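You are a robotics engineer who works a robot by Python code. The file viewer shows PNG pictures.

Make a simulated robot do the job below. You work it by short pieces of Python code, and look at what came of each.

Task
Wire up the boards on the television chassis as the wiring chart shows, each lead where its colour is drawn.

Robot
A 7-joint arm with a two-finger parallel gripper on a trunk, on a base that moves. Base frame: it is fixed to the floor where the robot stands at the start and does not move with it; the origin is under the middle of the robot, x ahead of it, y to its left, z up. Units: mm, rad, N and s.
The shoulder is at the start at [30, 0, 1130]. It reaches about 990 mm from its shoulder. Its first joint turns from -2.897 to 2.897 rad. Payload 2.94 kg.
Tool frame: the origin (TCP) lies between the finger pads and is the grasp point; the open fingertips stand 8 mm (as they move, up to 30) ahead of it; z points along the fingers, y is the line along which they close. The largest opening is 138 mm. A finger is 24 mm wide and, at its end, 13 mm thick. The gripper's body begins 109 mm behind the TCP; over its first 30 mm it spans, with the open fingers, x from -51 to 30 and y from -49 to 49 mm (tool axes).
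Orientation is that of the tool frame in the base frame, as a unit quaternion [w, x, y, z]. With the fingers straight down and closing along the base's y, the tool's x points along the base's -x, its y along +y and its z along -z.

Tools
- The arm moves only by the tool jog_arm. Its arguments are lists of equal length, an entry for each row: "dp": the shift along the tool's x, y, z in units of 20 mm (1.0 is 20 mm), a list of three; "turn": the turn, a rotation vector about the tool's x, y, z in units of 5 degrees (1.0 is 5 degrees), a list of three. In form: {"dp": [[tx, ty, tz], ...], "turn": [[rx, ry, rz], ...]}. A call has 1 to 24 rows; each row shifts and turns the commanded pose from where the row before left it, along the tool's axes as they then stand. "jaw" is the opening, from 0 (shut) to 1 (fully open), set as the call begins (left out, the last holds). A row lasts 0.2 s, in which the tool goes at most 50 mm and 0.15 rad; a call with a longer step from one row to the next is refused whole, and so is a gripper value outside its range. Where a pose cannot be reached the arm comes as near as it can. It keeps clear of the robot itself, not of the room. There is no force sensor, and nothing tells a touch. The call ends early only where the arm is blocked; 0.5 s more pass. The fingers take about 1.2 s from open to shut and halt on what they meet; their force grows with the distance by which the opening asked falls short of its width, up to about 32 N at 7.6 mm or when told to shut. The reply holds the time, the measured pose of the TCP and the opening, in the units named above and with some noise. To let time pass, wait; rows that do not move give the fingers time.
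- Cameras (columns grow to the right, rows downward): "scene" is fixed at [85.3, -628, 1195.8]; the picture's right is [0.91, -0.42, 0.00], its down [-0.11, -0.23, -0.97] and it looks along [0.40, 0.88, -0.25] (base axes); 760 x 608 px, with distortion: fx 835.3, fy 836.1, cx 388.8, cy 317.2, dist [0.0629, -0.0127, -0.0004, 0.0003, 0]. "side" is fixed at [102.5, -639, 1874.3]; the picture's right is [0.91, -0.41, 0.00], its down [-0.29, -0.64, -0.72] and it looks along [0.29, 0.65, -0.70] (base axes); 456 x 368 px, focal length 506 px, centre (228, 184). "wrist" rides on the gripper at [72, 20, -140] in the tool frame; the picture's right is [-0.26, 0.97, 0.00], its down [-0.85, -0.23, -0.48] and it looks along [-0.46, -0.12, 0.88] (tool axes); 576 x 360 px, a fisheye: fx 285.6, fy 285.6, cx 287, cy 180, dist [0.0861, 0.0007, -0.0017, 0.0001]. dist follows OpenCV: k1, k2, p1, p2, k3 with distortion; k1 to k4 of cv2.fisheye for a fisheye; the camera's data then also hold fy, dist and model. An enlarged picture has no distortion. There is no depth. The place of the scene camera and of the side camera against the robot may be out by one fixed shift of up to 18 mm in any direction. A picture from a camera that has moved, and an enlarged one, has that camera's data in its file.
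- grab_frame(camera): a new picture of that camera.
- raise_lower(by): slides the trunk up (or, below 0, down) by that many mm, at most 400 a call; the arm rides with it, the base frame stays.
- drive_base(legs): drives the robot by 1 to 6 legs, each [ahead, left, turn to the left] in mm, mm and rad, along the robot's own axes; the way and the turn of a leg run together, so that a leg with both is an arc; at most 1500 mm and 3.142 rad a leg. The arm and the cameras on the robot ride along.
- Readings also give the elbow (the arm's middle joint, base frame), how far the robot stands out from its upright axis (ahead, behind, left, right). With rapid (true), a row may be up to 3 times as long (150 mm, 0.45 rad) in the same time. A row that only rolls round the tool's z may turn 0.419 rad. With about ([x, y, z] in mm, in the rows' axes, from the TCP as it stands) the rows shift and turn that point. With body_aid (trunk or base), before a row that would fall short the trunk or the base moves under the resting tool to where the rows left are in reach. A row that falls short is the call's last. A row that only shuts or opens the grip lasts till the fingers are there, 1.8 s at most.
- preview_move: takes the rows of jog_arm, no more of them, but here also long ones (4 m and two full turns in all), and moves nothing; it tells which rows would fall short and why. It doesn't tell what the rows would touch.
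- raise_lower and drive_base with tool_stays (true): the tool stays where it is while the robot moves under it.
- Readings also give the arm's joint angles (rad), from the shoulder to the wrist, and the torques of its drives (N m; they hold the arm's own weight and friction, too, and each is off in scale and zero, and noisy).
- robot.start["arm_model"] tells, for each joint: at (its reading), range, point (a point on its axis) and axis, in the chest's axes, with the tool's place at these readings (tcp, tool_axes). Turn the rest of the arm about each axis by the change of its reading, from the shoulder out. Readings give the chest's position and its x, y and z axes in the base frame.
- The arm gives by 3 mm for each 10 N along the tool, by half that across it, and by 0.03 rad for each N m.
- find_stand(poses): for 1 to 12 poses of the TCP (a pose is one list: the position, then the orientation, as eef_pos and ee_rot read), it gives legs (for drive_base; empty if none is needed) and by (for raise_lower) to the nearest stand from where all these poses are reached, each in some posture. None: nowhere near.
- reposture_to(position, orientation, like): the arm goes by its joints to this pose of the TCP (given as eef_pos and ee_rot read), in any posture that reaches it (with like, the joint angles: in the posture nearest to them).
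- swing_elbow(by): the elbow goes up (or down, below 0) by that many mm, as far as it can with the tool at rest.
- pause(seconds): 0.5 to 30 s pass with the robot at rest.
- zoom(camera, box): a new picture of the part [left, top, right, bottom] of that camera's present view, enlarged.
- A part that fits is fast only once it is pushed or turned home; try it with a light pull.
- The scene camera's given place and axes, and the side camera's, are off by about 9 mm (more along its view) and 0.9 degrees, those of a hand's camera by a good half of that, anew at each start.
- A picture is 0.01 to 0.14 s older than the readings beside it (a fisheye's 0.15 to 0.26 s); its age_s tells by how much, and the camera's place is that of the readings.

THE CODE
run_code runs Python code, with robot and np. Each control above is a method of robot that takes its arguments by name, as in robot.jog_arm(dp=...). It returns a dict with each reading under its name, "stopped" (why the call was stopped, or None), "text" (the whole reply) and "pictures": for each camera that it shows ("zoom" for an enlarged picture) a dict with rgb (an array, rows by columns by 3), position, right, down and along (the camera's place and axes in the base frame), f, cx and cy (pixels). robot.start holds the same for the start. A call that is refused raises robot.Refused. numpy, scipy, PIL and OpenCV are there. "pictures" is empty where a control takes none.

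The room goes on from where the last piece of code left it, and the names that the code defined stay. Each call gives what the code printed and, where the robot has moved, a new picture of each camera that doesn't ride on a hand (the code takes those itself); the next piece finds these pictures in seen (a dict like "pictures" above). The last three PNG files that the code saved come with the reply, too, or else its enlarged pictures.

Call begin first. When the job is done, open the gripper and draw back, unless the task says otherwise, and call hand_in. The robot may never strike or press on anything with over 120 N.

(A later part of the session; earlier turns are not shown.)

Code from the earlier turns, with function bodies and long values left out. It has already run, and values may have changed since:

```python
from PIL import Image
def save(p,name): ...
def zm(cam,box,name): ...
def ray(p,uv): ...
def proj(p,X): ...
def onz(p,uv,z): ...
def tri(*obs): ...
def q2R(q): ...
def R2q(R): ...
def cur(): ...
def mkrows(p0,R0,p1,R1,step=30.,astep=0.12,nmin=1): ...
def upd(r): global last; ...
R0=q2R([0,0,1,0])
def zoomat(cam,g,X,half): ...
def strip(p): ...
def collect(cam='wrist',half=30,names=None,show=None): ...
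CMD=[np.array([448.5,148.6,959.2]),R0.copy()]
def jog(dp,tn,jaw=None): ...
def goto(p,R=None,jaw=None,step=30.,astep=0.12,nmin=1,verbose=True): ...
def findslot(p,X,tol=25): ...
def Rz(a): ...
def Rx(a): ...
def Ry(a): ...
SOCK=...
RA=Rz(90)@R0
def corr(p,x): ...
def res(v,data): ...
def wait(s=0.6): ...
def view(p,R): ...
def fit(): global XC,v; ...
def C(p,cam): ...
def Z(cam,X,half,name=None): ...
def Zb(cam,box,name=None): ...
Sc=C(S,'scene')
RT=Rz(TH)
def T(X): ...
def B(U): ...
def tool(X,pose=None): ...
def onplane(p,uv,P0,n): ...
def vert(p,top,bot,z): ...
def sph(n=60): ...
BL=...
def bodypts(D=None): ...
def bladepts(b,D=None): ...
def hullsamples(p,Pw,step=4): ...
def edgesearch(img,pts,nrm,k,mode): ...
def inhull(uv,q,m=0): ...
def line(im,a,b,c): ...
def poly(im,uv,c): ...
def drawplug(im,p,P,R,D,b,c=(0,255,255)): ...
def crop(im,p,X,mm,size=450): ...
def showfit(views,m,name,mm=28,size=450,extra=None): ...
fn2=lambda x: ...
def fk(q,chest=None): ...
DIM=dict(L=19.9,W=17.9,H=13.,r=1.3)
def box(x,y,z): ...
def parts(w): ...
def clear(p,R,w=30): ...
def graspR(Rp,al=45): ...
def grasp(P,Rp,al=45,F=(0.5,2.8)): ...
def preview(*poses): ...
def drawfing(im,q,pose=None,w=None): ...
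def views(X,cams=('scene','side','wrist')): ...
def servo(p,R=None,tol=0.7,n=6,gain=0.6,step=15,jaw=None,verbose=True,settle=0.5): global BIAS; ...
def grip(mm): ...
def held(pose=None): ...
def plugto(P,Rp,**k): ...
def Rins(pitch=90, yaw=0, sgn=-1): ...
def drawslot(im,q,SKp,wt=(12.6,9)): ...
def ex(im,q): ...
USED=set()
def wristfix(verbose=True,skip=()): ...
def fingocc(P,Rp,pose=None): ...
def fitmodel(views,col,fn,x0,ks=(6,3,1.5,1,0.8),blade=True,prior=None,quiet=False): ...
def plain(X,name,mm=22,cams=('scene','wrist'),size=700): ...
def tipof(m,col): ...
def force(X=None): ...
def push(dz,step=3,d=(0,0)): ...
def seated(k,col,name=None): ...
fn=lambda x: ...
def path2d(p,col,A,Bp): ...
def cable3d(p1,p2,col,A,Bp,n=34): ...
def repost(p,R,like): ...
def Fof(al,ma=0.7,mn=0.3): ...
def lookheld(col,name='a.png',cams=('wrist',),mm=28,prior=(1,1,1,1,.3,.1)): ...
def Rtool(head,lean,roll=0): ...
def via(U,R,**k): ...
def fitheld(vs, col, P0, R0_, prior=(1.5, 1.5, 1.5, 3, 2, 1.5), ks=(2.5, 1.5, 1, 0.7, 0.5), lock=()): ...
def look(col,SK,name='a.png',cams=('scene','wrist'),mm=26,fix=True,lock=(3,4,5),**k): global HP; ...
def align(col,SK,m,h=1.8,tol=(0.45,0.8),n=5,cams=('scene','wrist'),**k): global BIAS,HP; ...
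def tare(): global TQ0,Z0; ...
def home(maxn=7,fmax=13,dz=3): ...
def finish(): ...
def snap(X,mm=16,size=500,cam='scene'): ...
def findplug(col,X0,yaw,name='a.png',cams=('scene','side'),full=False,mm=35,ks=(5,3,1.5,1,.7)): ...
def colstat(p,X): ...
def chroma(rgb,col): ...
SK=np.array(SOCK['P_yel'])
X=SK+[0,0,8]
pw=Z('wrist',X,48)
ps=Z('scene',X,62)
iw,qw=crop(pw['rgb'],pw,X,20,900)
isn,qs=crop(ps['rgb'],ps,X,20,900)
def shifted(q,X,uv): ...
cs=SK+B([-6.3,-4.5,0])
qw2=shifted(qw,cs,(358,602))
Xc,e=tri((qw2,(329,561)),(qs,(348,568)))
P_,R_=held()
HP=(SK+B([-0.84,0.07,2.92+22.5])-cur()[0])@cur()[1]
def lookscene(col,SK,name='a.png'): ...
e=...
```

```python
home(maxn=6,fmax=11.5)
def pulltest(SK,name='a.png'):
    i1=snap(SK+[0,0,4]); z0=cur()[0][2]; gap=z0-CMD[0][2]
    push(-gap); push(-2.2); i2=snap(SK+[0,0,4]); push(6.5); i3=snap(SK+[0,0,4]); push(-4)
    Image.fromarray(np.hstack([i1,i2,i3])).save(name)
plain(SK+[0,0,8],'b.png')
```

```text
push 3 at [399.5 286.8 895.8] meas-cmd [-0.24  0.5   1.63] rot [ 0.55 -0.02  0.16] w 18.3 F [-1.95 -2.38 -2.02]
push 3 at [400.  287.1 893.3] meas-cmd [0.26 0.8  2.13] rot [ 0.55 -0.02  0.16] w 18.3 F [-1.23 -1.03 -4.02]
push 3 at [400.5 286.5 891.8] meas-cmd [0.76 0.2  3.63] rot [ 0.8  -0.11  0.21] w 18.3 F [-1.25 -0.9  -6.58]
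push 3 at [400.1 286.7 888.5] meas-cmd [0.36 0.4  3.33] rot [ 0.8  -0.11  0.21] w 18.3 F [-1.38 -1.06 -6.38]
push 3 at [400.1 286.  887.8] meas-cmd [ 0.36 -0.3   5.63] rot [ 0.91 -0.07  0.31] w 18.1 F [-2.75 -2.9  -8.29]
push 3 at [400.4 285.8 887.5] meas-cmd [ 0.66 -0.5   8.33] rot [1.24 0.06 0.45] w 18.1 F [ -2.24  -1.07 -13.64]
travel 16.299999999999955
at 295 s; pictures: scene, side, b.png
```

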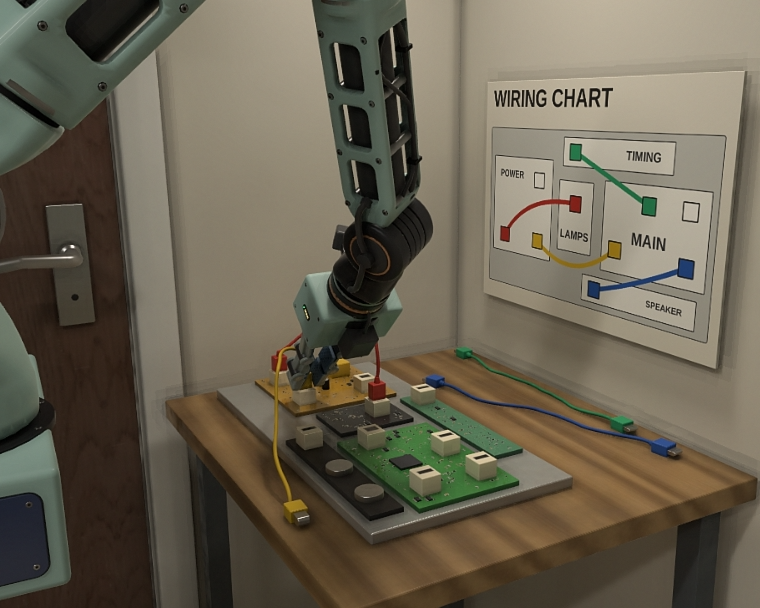

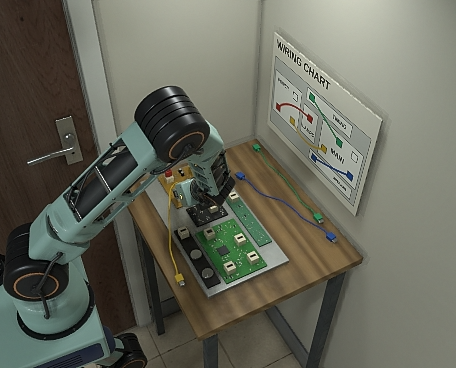

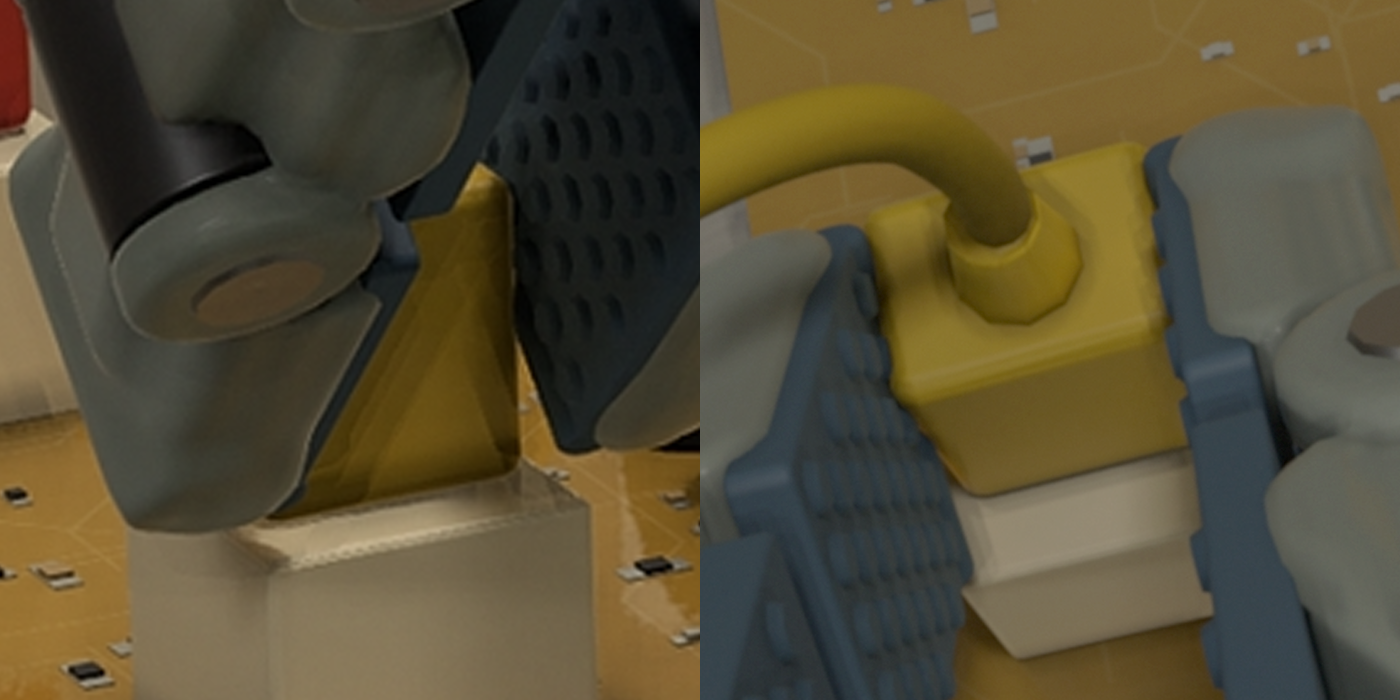

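```python
pulltest(SK)
grip(28); goto(CMD[0]-CMD[1][:,2]*60+B([0,0,0]),step=12); wait()
```

```text
push -8.326118565943943 at [400.2 286.5 887.9] meas-cmd [0.46 0.2  0.4 ] rot [ 0.29 -0.13  0.21] w 18.1 F [-2.81 -0.64 -0.18]
push -2.2 at [400.3 287.2 888.2] meas-cmd [ 0.56  0.9  -1.5 ] rot [-0.25  0.03  0.19] w 18.1 F [0.01 0.78 5.03]
push 6.5 at [400.3 286.7 887.9] meas-cmd [0.56 0.4  4.7 ] rot [ 0.62 -0.    0.34] w 18.1 F [-1.24 -1.13 -3.96]
push -4 at [400.3 286.8 887.9] meas-cmd [0.56 0.5  0.7 ] rot [ 0.52 -0.11  0.39] w 18.1 F [-2.17 -2.9  -1.76]
grip 27.8 [398.6 286.4 886.9]
at [401.9 244.1 929.9] err [-0.76  0.12  0.27] rot err deg [0.03 0.12 0.23] w 27.8 t 303.4 q [0.24 0.56 0.42 2.18 1.03 0.67 0.73]
at 304 s; pictures: scene, side, a.png
```

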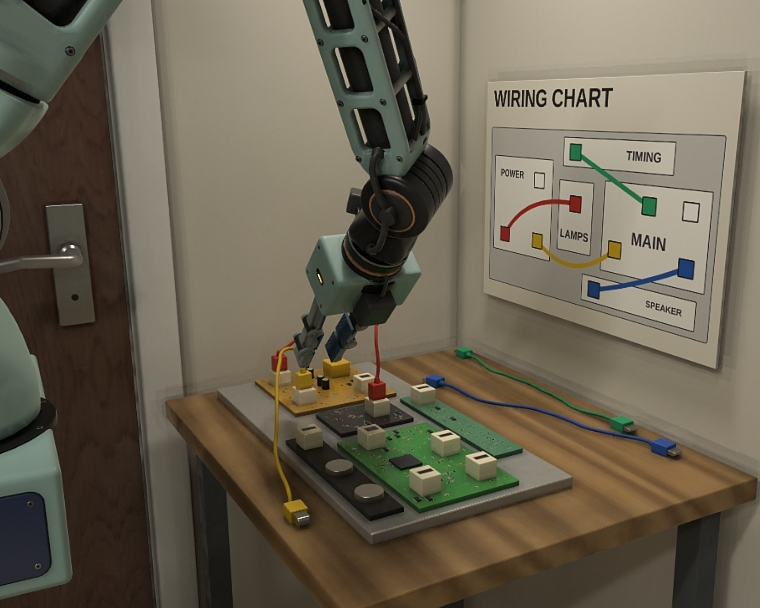

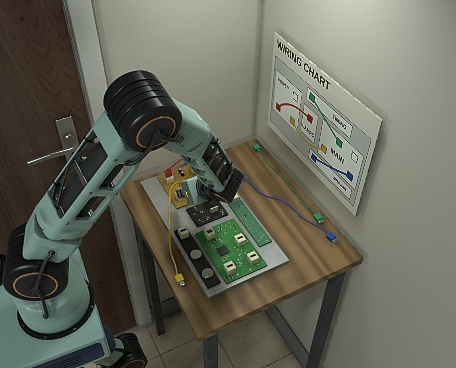

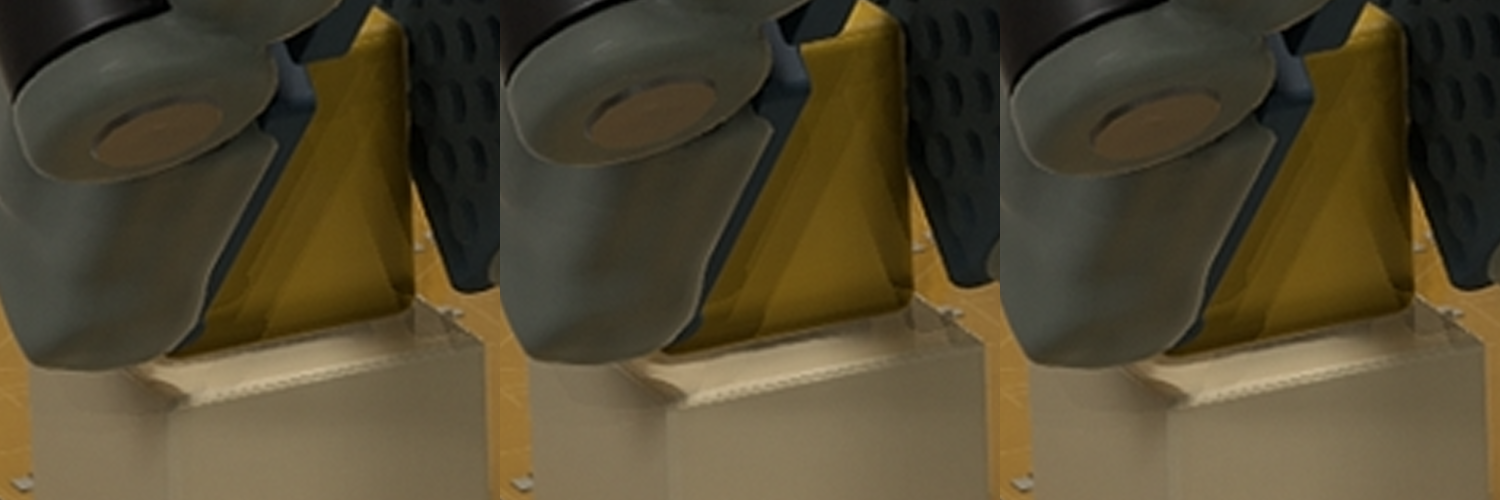

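```python
goto(CMD[0]+B([0,-70,60]),step=15); goto(B([450,120,1080]),Rtool(90,10,0)); goto([460,200,1130],RT@R0); wait()
PP,Rp=findplug('yel',onz(Sc,(296,513),826)[0],-95,full=True)
sA=Zb('scene',[190,310,470,534],'b.png'); sB=Zb('side',[120,155,290,291],'c.png')
SKp=np.array(SOCK['P_yel'])
cab=cable3d(sA,sB,'yel',PP-18*Rp[:,0],SKp+[0,0,28],n=24)
pg,Rg=grasp(PP,Rp,45,Fof(45)); print(clear(pg,Rg)); print(np.c_[T(cab),(cab-pg)@Rg].round(0))
```

```text
at [409.8 176.  989.8] err [2.32 1.86 0.17] rot err deg [ 0.11 -0.04 -0.02] w 27.8 t 305.8 q [0.34 0.4  0.34 2.15 0.87 0.91 0.82]
at [ 441.2  153.  1080.5] err [0.52 2.33 0.5 ] rot err deg [-0.34  0.05 -0.03] w 27.8 t 307.5 q [-0.03  0.19  0.25  1.85  0.14  1.07  1.72]
at [ 459.4  200.8 1131.2] err [-0.6  0.8  1.2] rot err deg [0.   0.   0.18] w 27.8 t 310.7 q [-0.07  0.29  0.46  1.58 -0.13  1.3   0.48]
fit [302.24  64.08 826.13 -90.05  -0.22  -0.11] n [73, 37] med 0.068
table frame [305.94  43.13 826.13] yaw -93.99121829649243
len 301.73388279477507
{'tip': (417, 371, 0), 'kn': (403, 324, 19), 'body': (382, 211, 71), 'cam': (437, 298, 151), 'wrist': (383, 177, 139), 'drum': (364, 124, 157)}
[[ 308.   63.  827.  -16.   -1.   17.]
 [ 309.   67.  836.  -12.   -1.    7.]
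 [ 310.   77.  843.  -15.   -2.   -5.]
 [ 311.   90.  847.  -21.   -2.  -17.]
 [ 312.  101.  854.  -23.   -2.  -30.]
 [ 315.  111.  861.  -26.   -4.  -42.]
 [ 319.  122.  867.  -30.   -7.  -54.]
 [ 324.  133.  872.  -33.  -11.  -66.]
 [ 328.  144.  878.  -37.  -15.  -78.]
 [ 333.  154.  885.  -40.  -19.  -90.]
 [ 338.  165.  891.  -43.  -23. -103.]
 [ 342.  175.  898.  -45.  -27. -115.]
 [ 346.  185.  906.  -47.  -30. -127.]
 [ 352.  196.  911.  -51.  -35. -139.]
 [ 358.  206.  916.  -55.  -40. -150.]
 [ 364.  216.  922.  -58.  -45. -162.]
 [ 369.  228.  922.  -67.  -50. -170.]
 [ 374.  239.  919.  -78.  -54. -177.]
 [ 380.  251.  916.  -88.  -59. -183.]
 [ 389.  260.  916.  -95.  -68. -190.]
 [ 399.  269.  913. -104.  -77. -194.]
 [ 409.  275.  907. -112.  -86. -195.]
 [ 415.  274.  896. -120.  -92. -187.]
 [ 418.  281.  886. -132.  -95. -185.]]
at 311 s; pictures: scene, side, a.png, b.png, c.png
```

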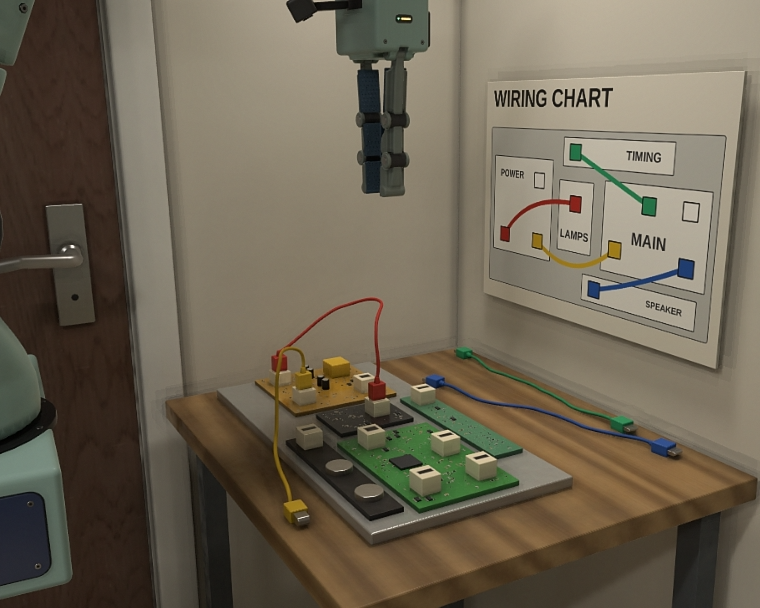

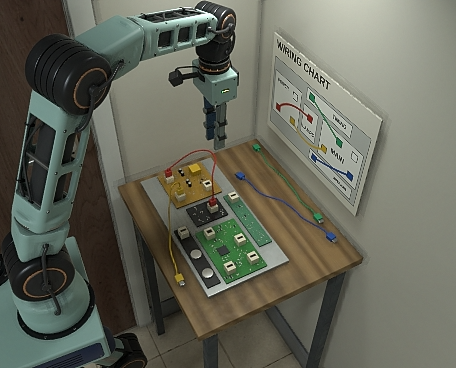

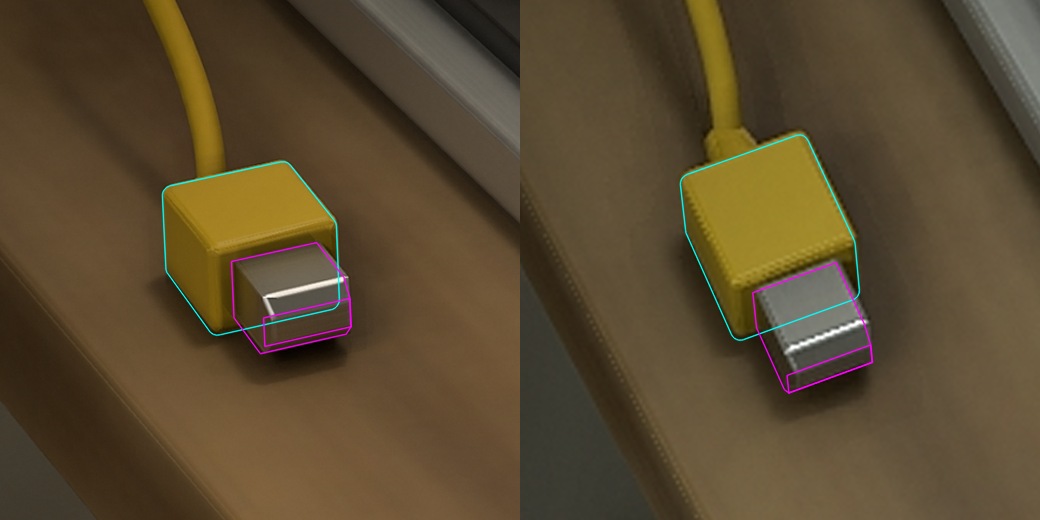

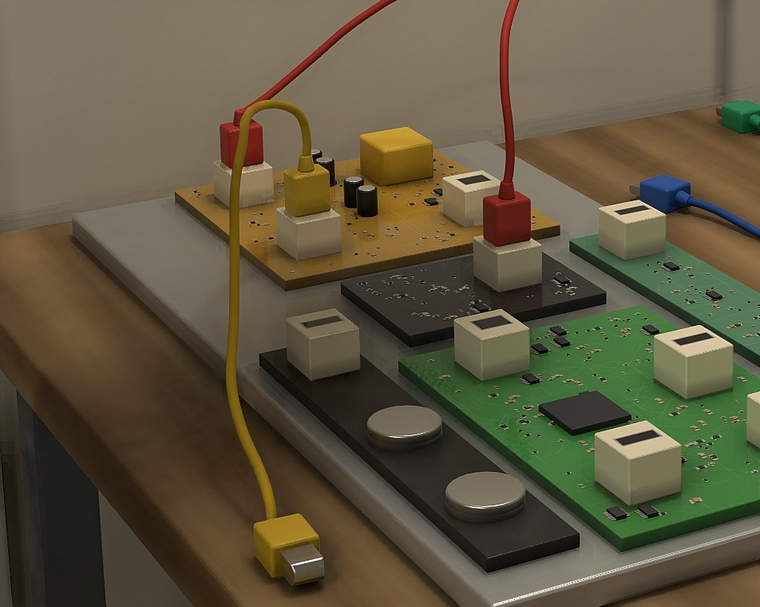

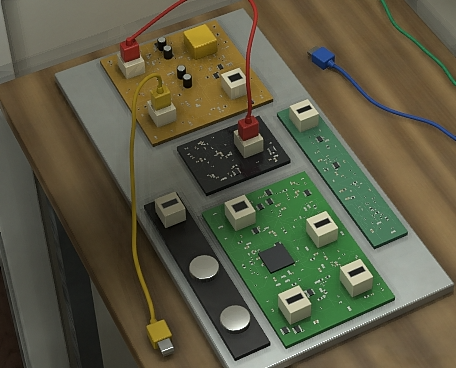

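```python
Rp=Rz(-90.05); PP=np.array([302.3,64.4,826.1])
pg,Rg=grasp(PP,Rp,38,Fof(38))
preview((np.array([420,60,1060]),RT@RA),(pg+[0,-30,110],Rg),(pg,Rg),(B([428,100,930]),Rtool(90,52,180)))
goto([420,60,1060],RT@RA); goto(pg+[0,-30,110],Rg); goto(pg+[0,-10,40],Rg); BIAS=cur()[0]-CMD[0]; servo(pg+[0,-4,14],Rg,tol=1.2,n=2,step=8)
vs=views(PP)
showfit(vs,(PP,Rp,DIM,BL['yel']),'a.png',mm=40,size=520,extra=drawfing)
```

```text
every row is in reach
at [ 420.1   61.7 1061.8] err [0.1 1.7 1.8] rot err deg [ 0.17 -0.32  0.03] w 27.8 t 314.4 q [ 0.34  0.13  0.53  1.99 -0.07  1.03 -1.41]
at [304.4  54.  964.4] err [2.08 0.89 3.56] rot err deg [-0.05  0.    0.31] w 27.8 t 316.1 q [-0.14  0.37  0.6   2.29 -0.73  1.19 -0.3 ]
at [304.5  72.2 891.6] err [ 2.18 -0.91  0.76] rot err deg [-0.13  0.08  0.28] w 27.8 t 317.2 q [-0.25  0.6   0.53  2.26 -0.86  1.11 -0.1 ]
servo 2 at [301.   80.2 866. ] err [-1.32  1.09  1.16] rot [ 0.05 -0.05  0.41] bias [1.27 0.96 0.67] w 27.8 tq [ 0.31 -8.48  1.37 -2.61 -0.2   0.79  0.09]
at 320 s; pictures: scene, side, a.png
```

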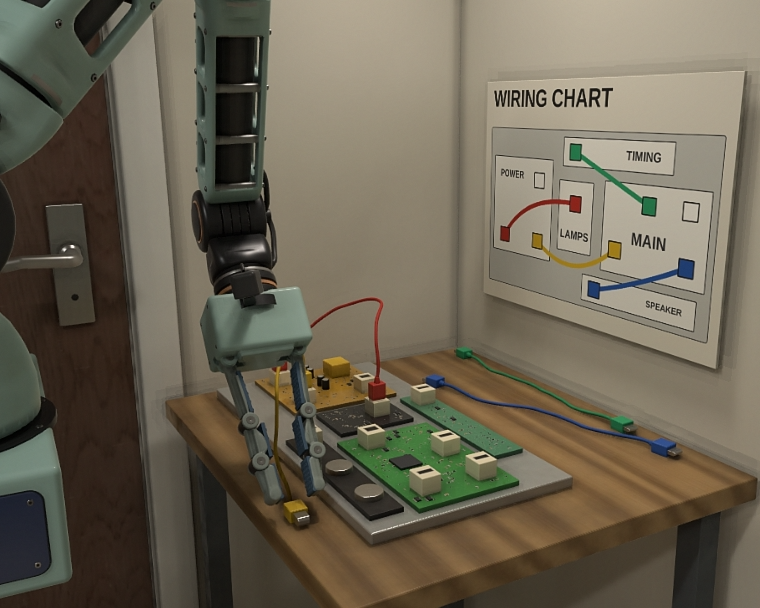

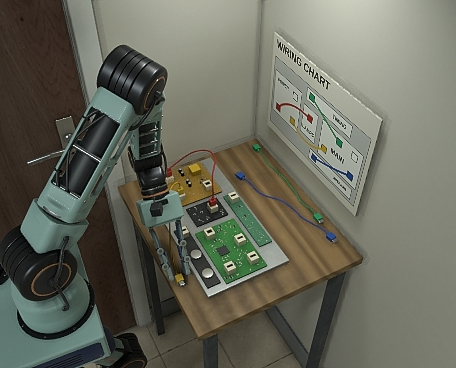

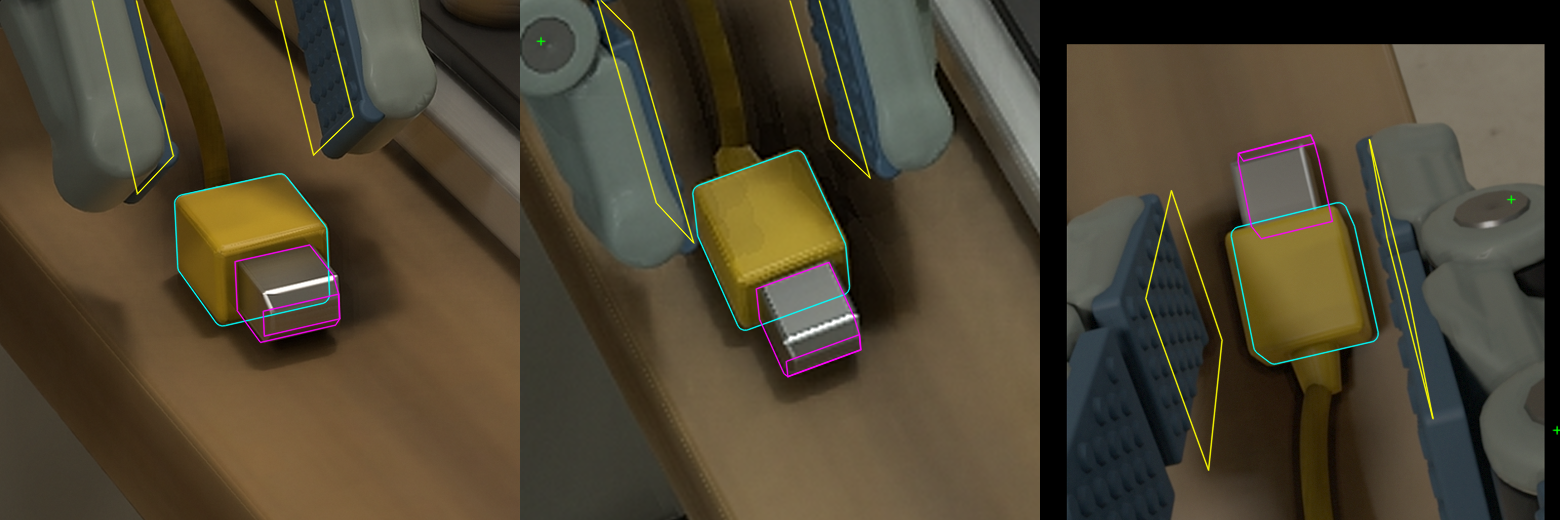

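```python
servo(pg+[-1,0.3,0.5],Rg,tol=0.9,n=3,step=4)
vs=views(PP); showfit(vs,(PP,Rp,DIM,BL['yel']),'b.png',mm=32,size=520,extra=drawfing)
grip(22); grip(0)
p,R=cur(); HP=(PP-p)@R; HR=Rg.T@Rp; HP[1]=-1; print(HP)
goto(CMD[0]+[0,8,25],step=8); wait(1)
m=lookheld('yel',cams=('scene','side','wrist'),prior=(2,2,2,3,2,2))
```

```text
servo 2 at [302.   82.8 851.6] err [ 0.68 -0.61  0.26] rot [ 0.05 -0.05  0.41] bias [ 0.66  0.54 -0.08] w 27.8 tq [ 0.44 -8.67  1.32 -2.33 -0.11  0.79  0.04]
grip 22.0 [302.   82.8 851.6]
grip 17.9 [302.   82.8 851.6]
[-1.17 -1.   31.42]
at [301.1  90.6 876.3] err [ 0.43 -0.3  -0.11] rot err deg [ 0.05 -0.05  0.41] w 17.9 t 326.4 q [-0.28  0.67  0.54  2.22 -0.87  1.11 -0.05]
fit [-0.52  0.28  1.24 -0.02  0.46  1.84] n [55, 103, 23, 35, 28, 53] med 0.102
HP [-0.64 -0.48 30.27] rot [ 1.84 -0.02  0.46]
at 327 s; pictures: scene, side, b.png, a.png
```

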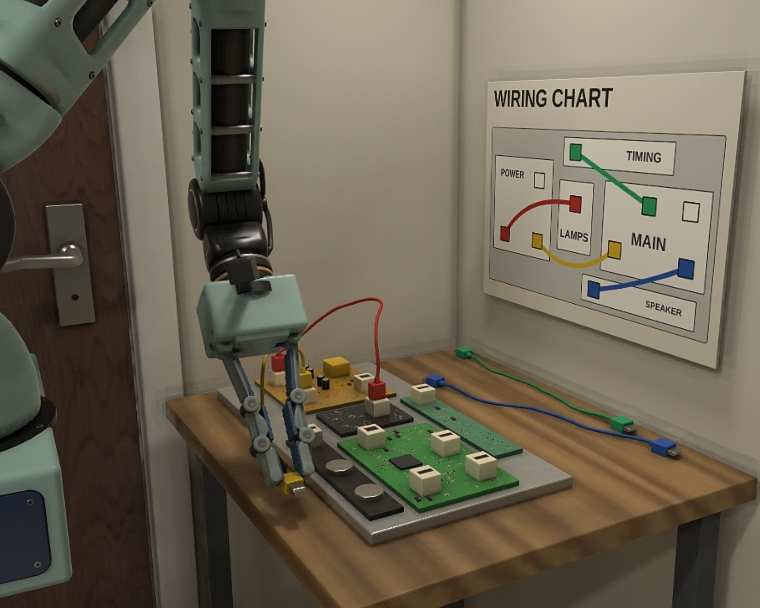

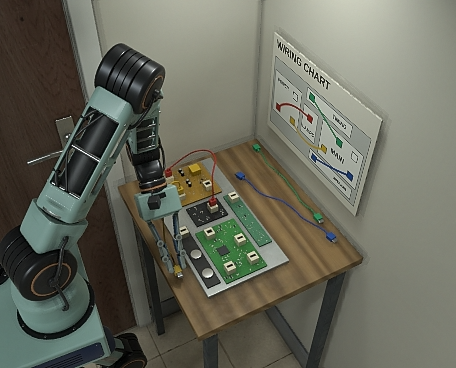

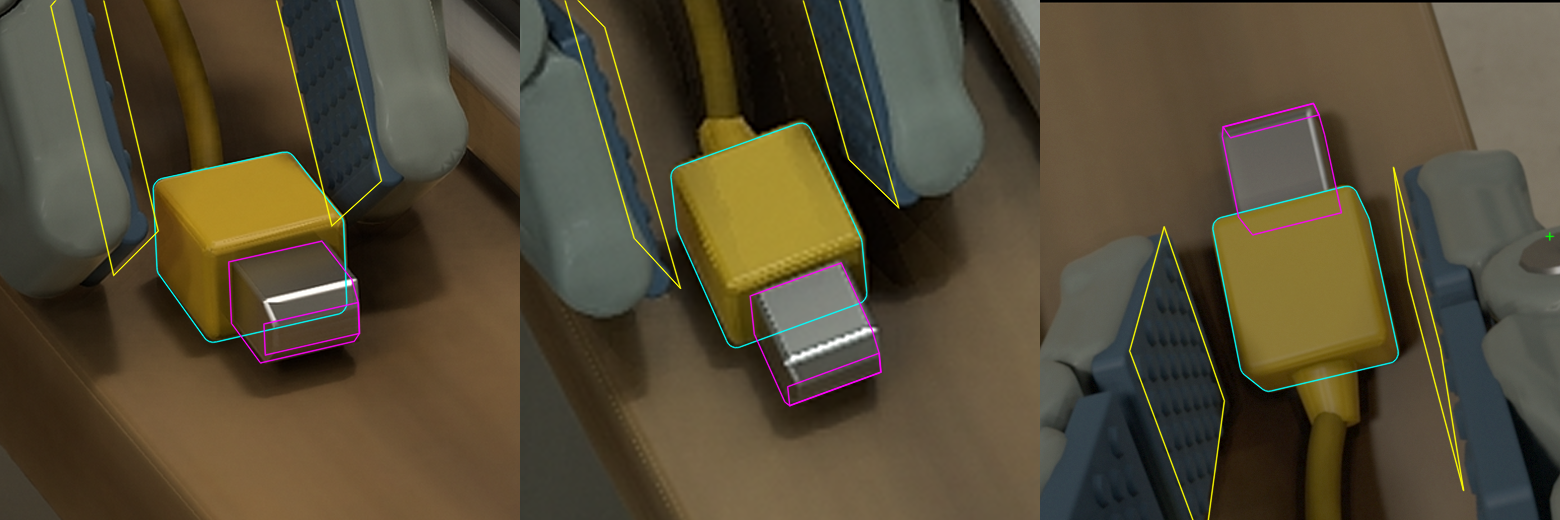

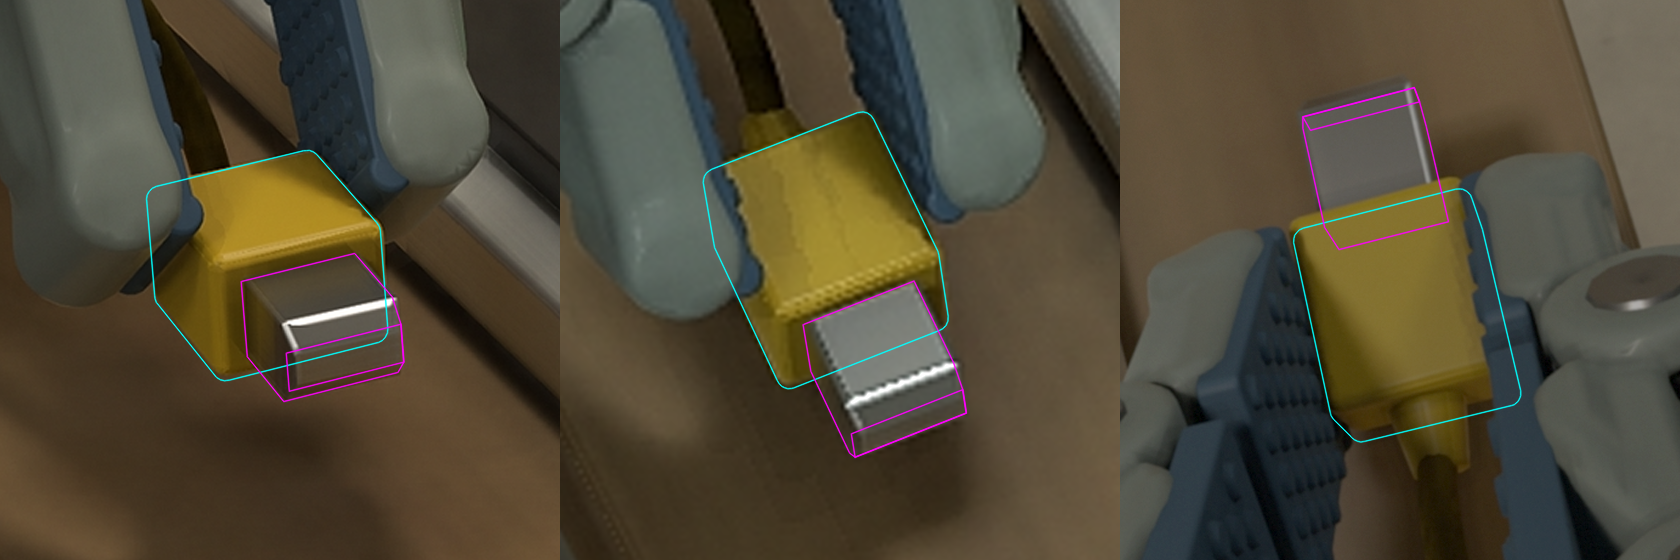

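```python
HP=np.array([-0.6,-0.5,30.6]); SK=np.array(SOCK['M_yel']); Ri=Rins(90)@HR.T
via([330,45,905],Rtool(-90,25)); via([410,45,925],Rtool(90,5,180)); via([450,80,930],Rtool(90,35,180)); via([432,116,910],Ri); via(T(SK)+[0,0,22.5+10],Ri,step=10); wait(1)
m=look('yel',SK,cams=('scene','wrist'))
```

```text
clear [356 208  81]
at [326.1  80.4 934. ] err [1.33 0.48 1.01] rot err deg [ 0.25  0.12 -0.07] w 17.9 t 328.6 q [-0.01  0.37  0.65  2.3  -0.73  0.95 -0.43]
clear [276 362 105]
at [409.8  70.9 956. ] err [4.14 1.09 0.57] rot err deg [-0.14  0.14  0.28] w 17.9 t 330.4 q [ 0.56  0.36  0.78  2.16 -0.25  0.73 -1.27]
clear [236 356 104]
at [446.2  93.3 956.1] err [2.03 0.57 1.38] rot err deg [0.27 0.23 0.21] w 17.9 t 332.0 q [ 0.94  0.73  1.    2.02  0.03  0.76 -1.71]
clear [254 323  81]
at [428.4 122.4 929. ] err [4.22 1.41 0.63] rot err deg [ 0.31 -0.28  0.15] w 17.9 t 333.2 q [ 1.04  1.01  1.04  2.06  0.08  0.69 -1.89]
clear [257 317  59]
at [422.  127.6 905.5] err [ 1.93  0.98 -1.12] rot err deg [-0.06 -0.29  0.15] w 17.9 t 334.3 q [ 1.02  1.05  1.01  2.08  0.06  0.64 -1.9 ]
wristfix [ 0.04  0.72 -0.74  0.07  0.06  0.02] [('M_empty', [-0.02, 0.0]), ('M_green', [0.02, -0.01]), ('M_yel', [0.04, 0.01]), ('T_green', [0.01, -0.01]), ('S_blue', [-0.04, 0.0])]
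fit [-1.25  0.67 -0.07  0.    0.    0.  ] n [14, 48, 40, 69] med 0.069
tip-socket (u,w,z) [1.27 1.24 8.69] axis [ 0. -0. -1.] width axis [1.   0.01 0.  ]
HP [-1.01  0.7  31.24]
at 335 s; pictures: scene, side, a.png
```

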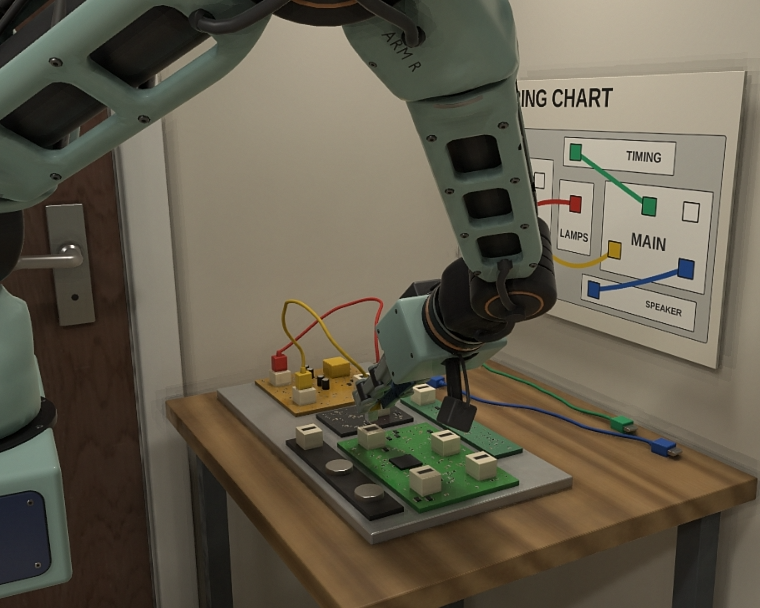

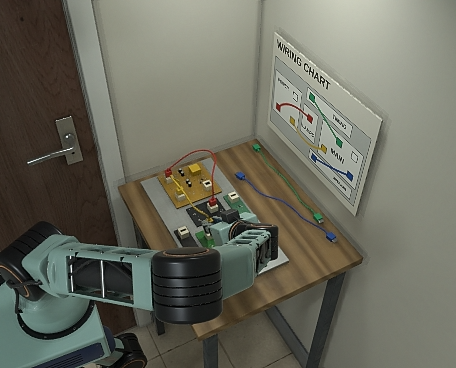

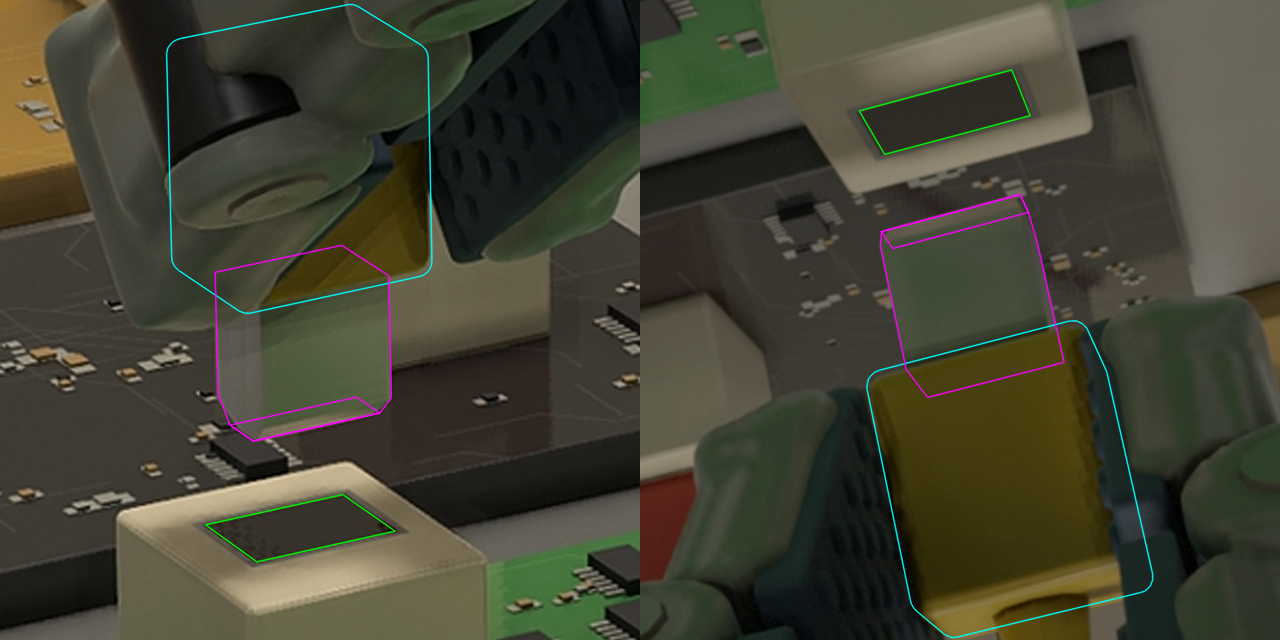

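```python
USED.add('M_yel')
m=align('yel',SK,m,h=2.5,tol=(0.5,0.9))
tare(); push(7); plain(SK+[0,0,8],'b.png')
```

```text
wristfix [ 1.06  1.13 -0.97  0.34  0.11  0.18] [('M_empty', [-0.01, 0.01]), ('M_green', [0.02, -0.01]), ('T_green', [-0.01, -0.01]), ('S_blue', [0.0, 0.01])]
fit [ 0.47 -1.01 -0.76  0.    0.    0.  ] n [32, 50, 63, 72] med 0.135
tip-socket (u,w,z) [-0.13 -0.75  2.65] axis [ 0. -0. -1.] width axis [1. 0. 0.]
HP [ 0.23  0.31 30.89]
aligned
tare at [420.7 126.3 900.1] meas-cmd [ 1.81  1.   -0.33]
push 7 at [420.6 126.8 893.7] meas-cmd [1.71 1.5  0.27] rot [ 0.41 -0.09 -0.03] w 17.9 F [-2.15 -2.58 -1.44]
at 340 s; pictures: scene, side, a.png, b.png
```

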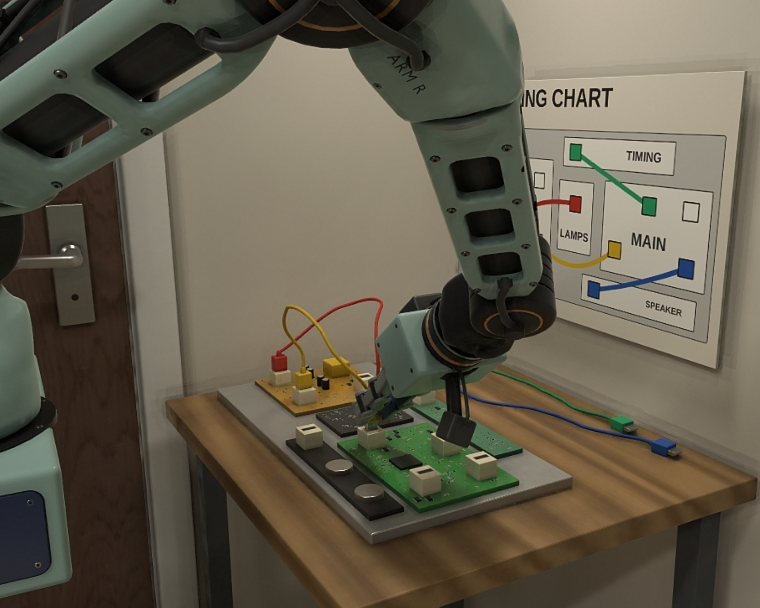

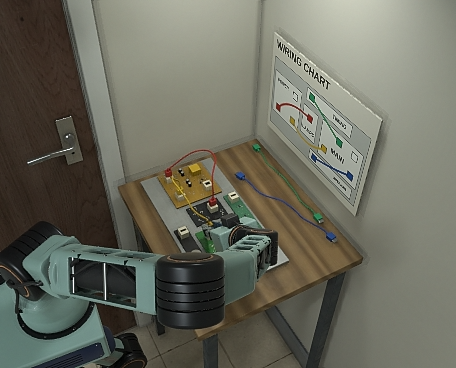

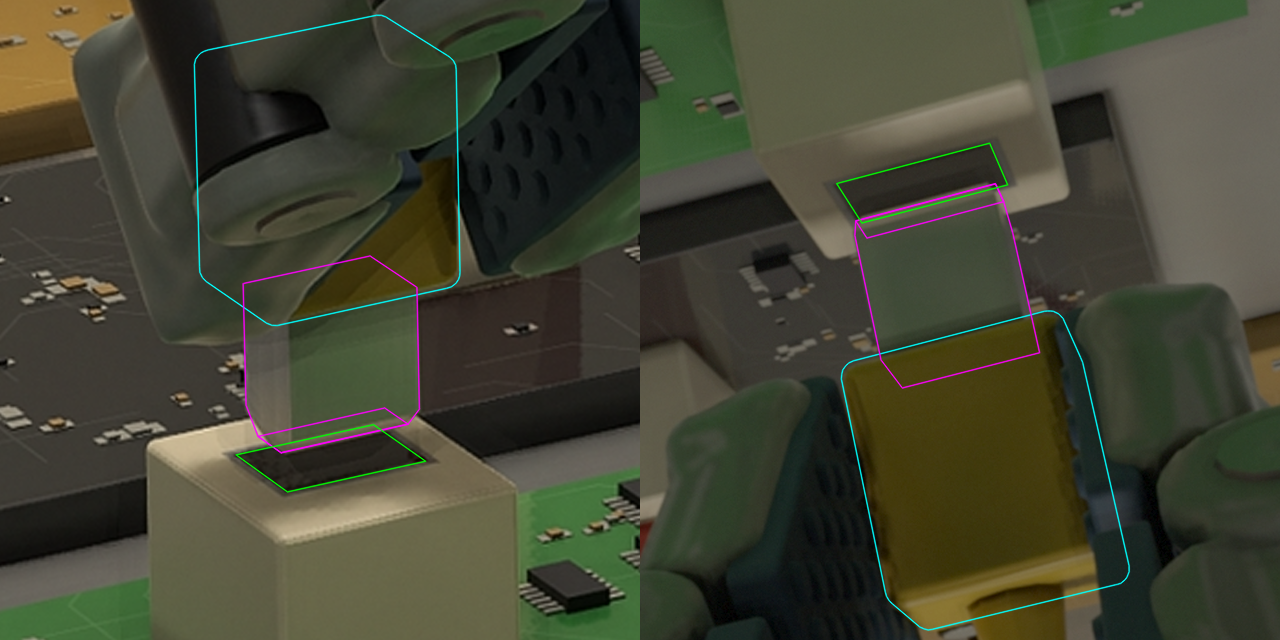

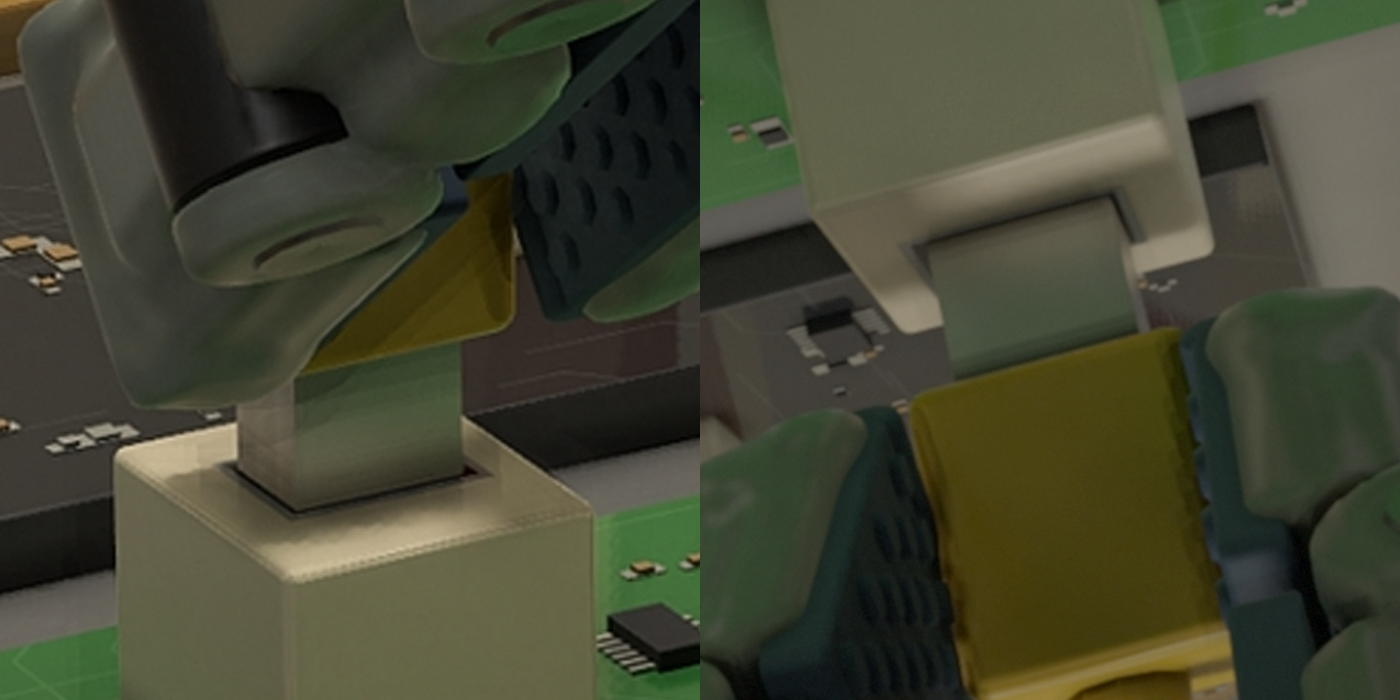

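```python
push(1,d=(0.5,0.8)); home(maxn=6,fmax=11.5); plain(SK+[0,0,8],'b.png'); pulltest(SK)
```

```text
push 1 at [420.6 127.  893.5] meas-cmd [1.27 0.87 1.07] rot [ 0.04 -0.03  0.19] w 17.9 F [-1.63 -0.22 -2.32]
push 3 at [421.3 127.6 890.9] meas-cmd [1.97 1.47 1.47] rot [ 0.23 -0.13  0.04] w 17.9 F [-2.34 -1.05 -3.18]
push 3 at [421.2 126.3 889.1] meas-cmd [1.87 0.17 2.67] rot [ 0.41 -0.09 -0.03] w 17.9 F [-2.01  0.68 -6.14]
push 3 at [421.2 127.7 888.8] meas-cmd [1.87 1.57 5.37] rot [ 0.55 -0.09 -0.03] w 17.9 F [-2.27  1.   -9.4 ]
push 3 at [419.  127.  884.1] meas-cmd [-0.33  0.87  3.67] rot [ 0.48 -0.09  0.15] w 17.9 F [-2.06  0.66 -7.68]
push 3 at [419.  126.8 883.8] meas-cmd [-0.33  0.67  6.37] rot [ 0.66 -0.05  0.08] w 17.9 F [ -2.45   0.93 -13.4 ]
travel 16.300000000000068
push -6.3719451237810745 at [419.1 127.2 884.1] meas-cmd [-0.23  1.07  0.3 ] rot [0.22 0.16 0.19] w 17.9 F [-1.42 -2.09 -0.45]
push -2.2 at [419.  127.5 884.3] meas-cmd [-0.33  1.37 -1.7 ] rot [-0.4   0.1   0.08] w 17.9 F [-1.85  1.47  4.94]
push 6.5 at [419.1 127.  883.9] meas-cmd [-0.23  0.87  4.4 ] rot [0.58 0.17 0.19] w 17.9 F [-1.11  1.08 -7.35]
push -4 at [419.1 127.2 884.1] meas-cmd [-0.23  1.07  0.6 ] rot [ 0.11  0.04 -0.14] w 17.9 F [-1.22  0.06 -2.22]
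at 351 s; pictures: scene, side, b.png, a.png
```

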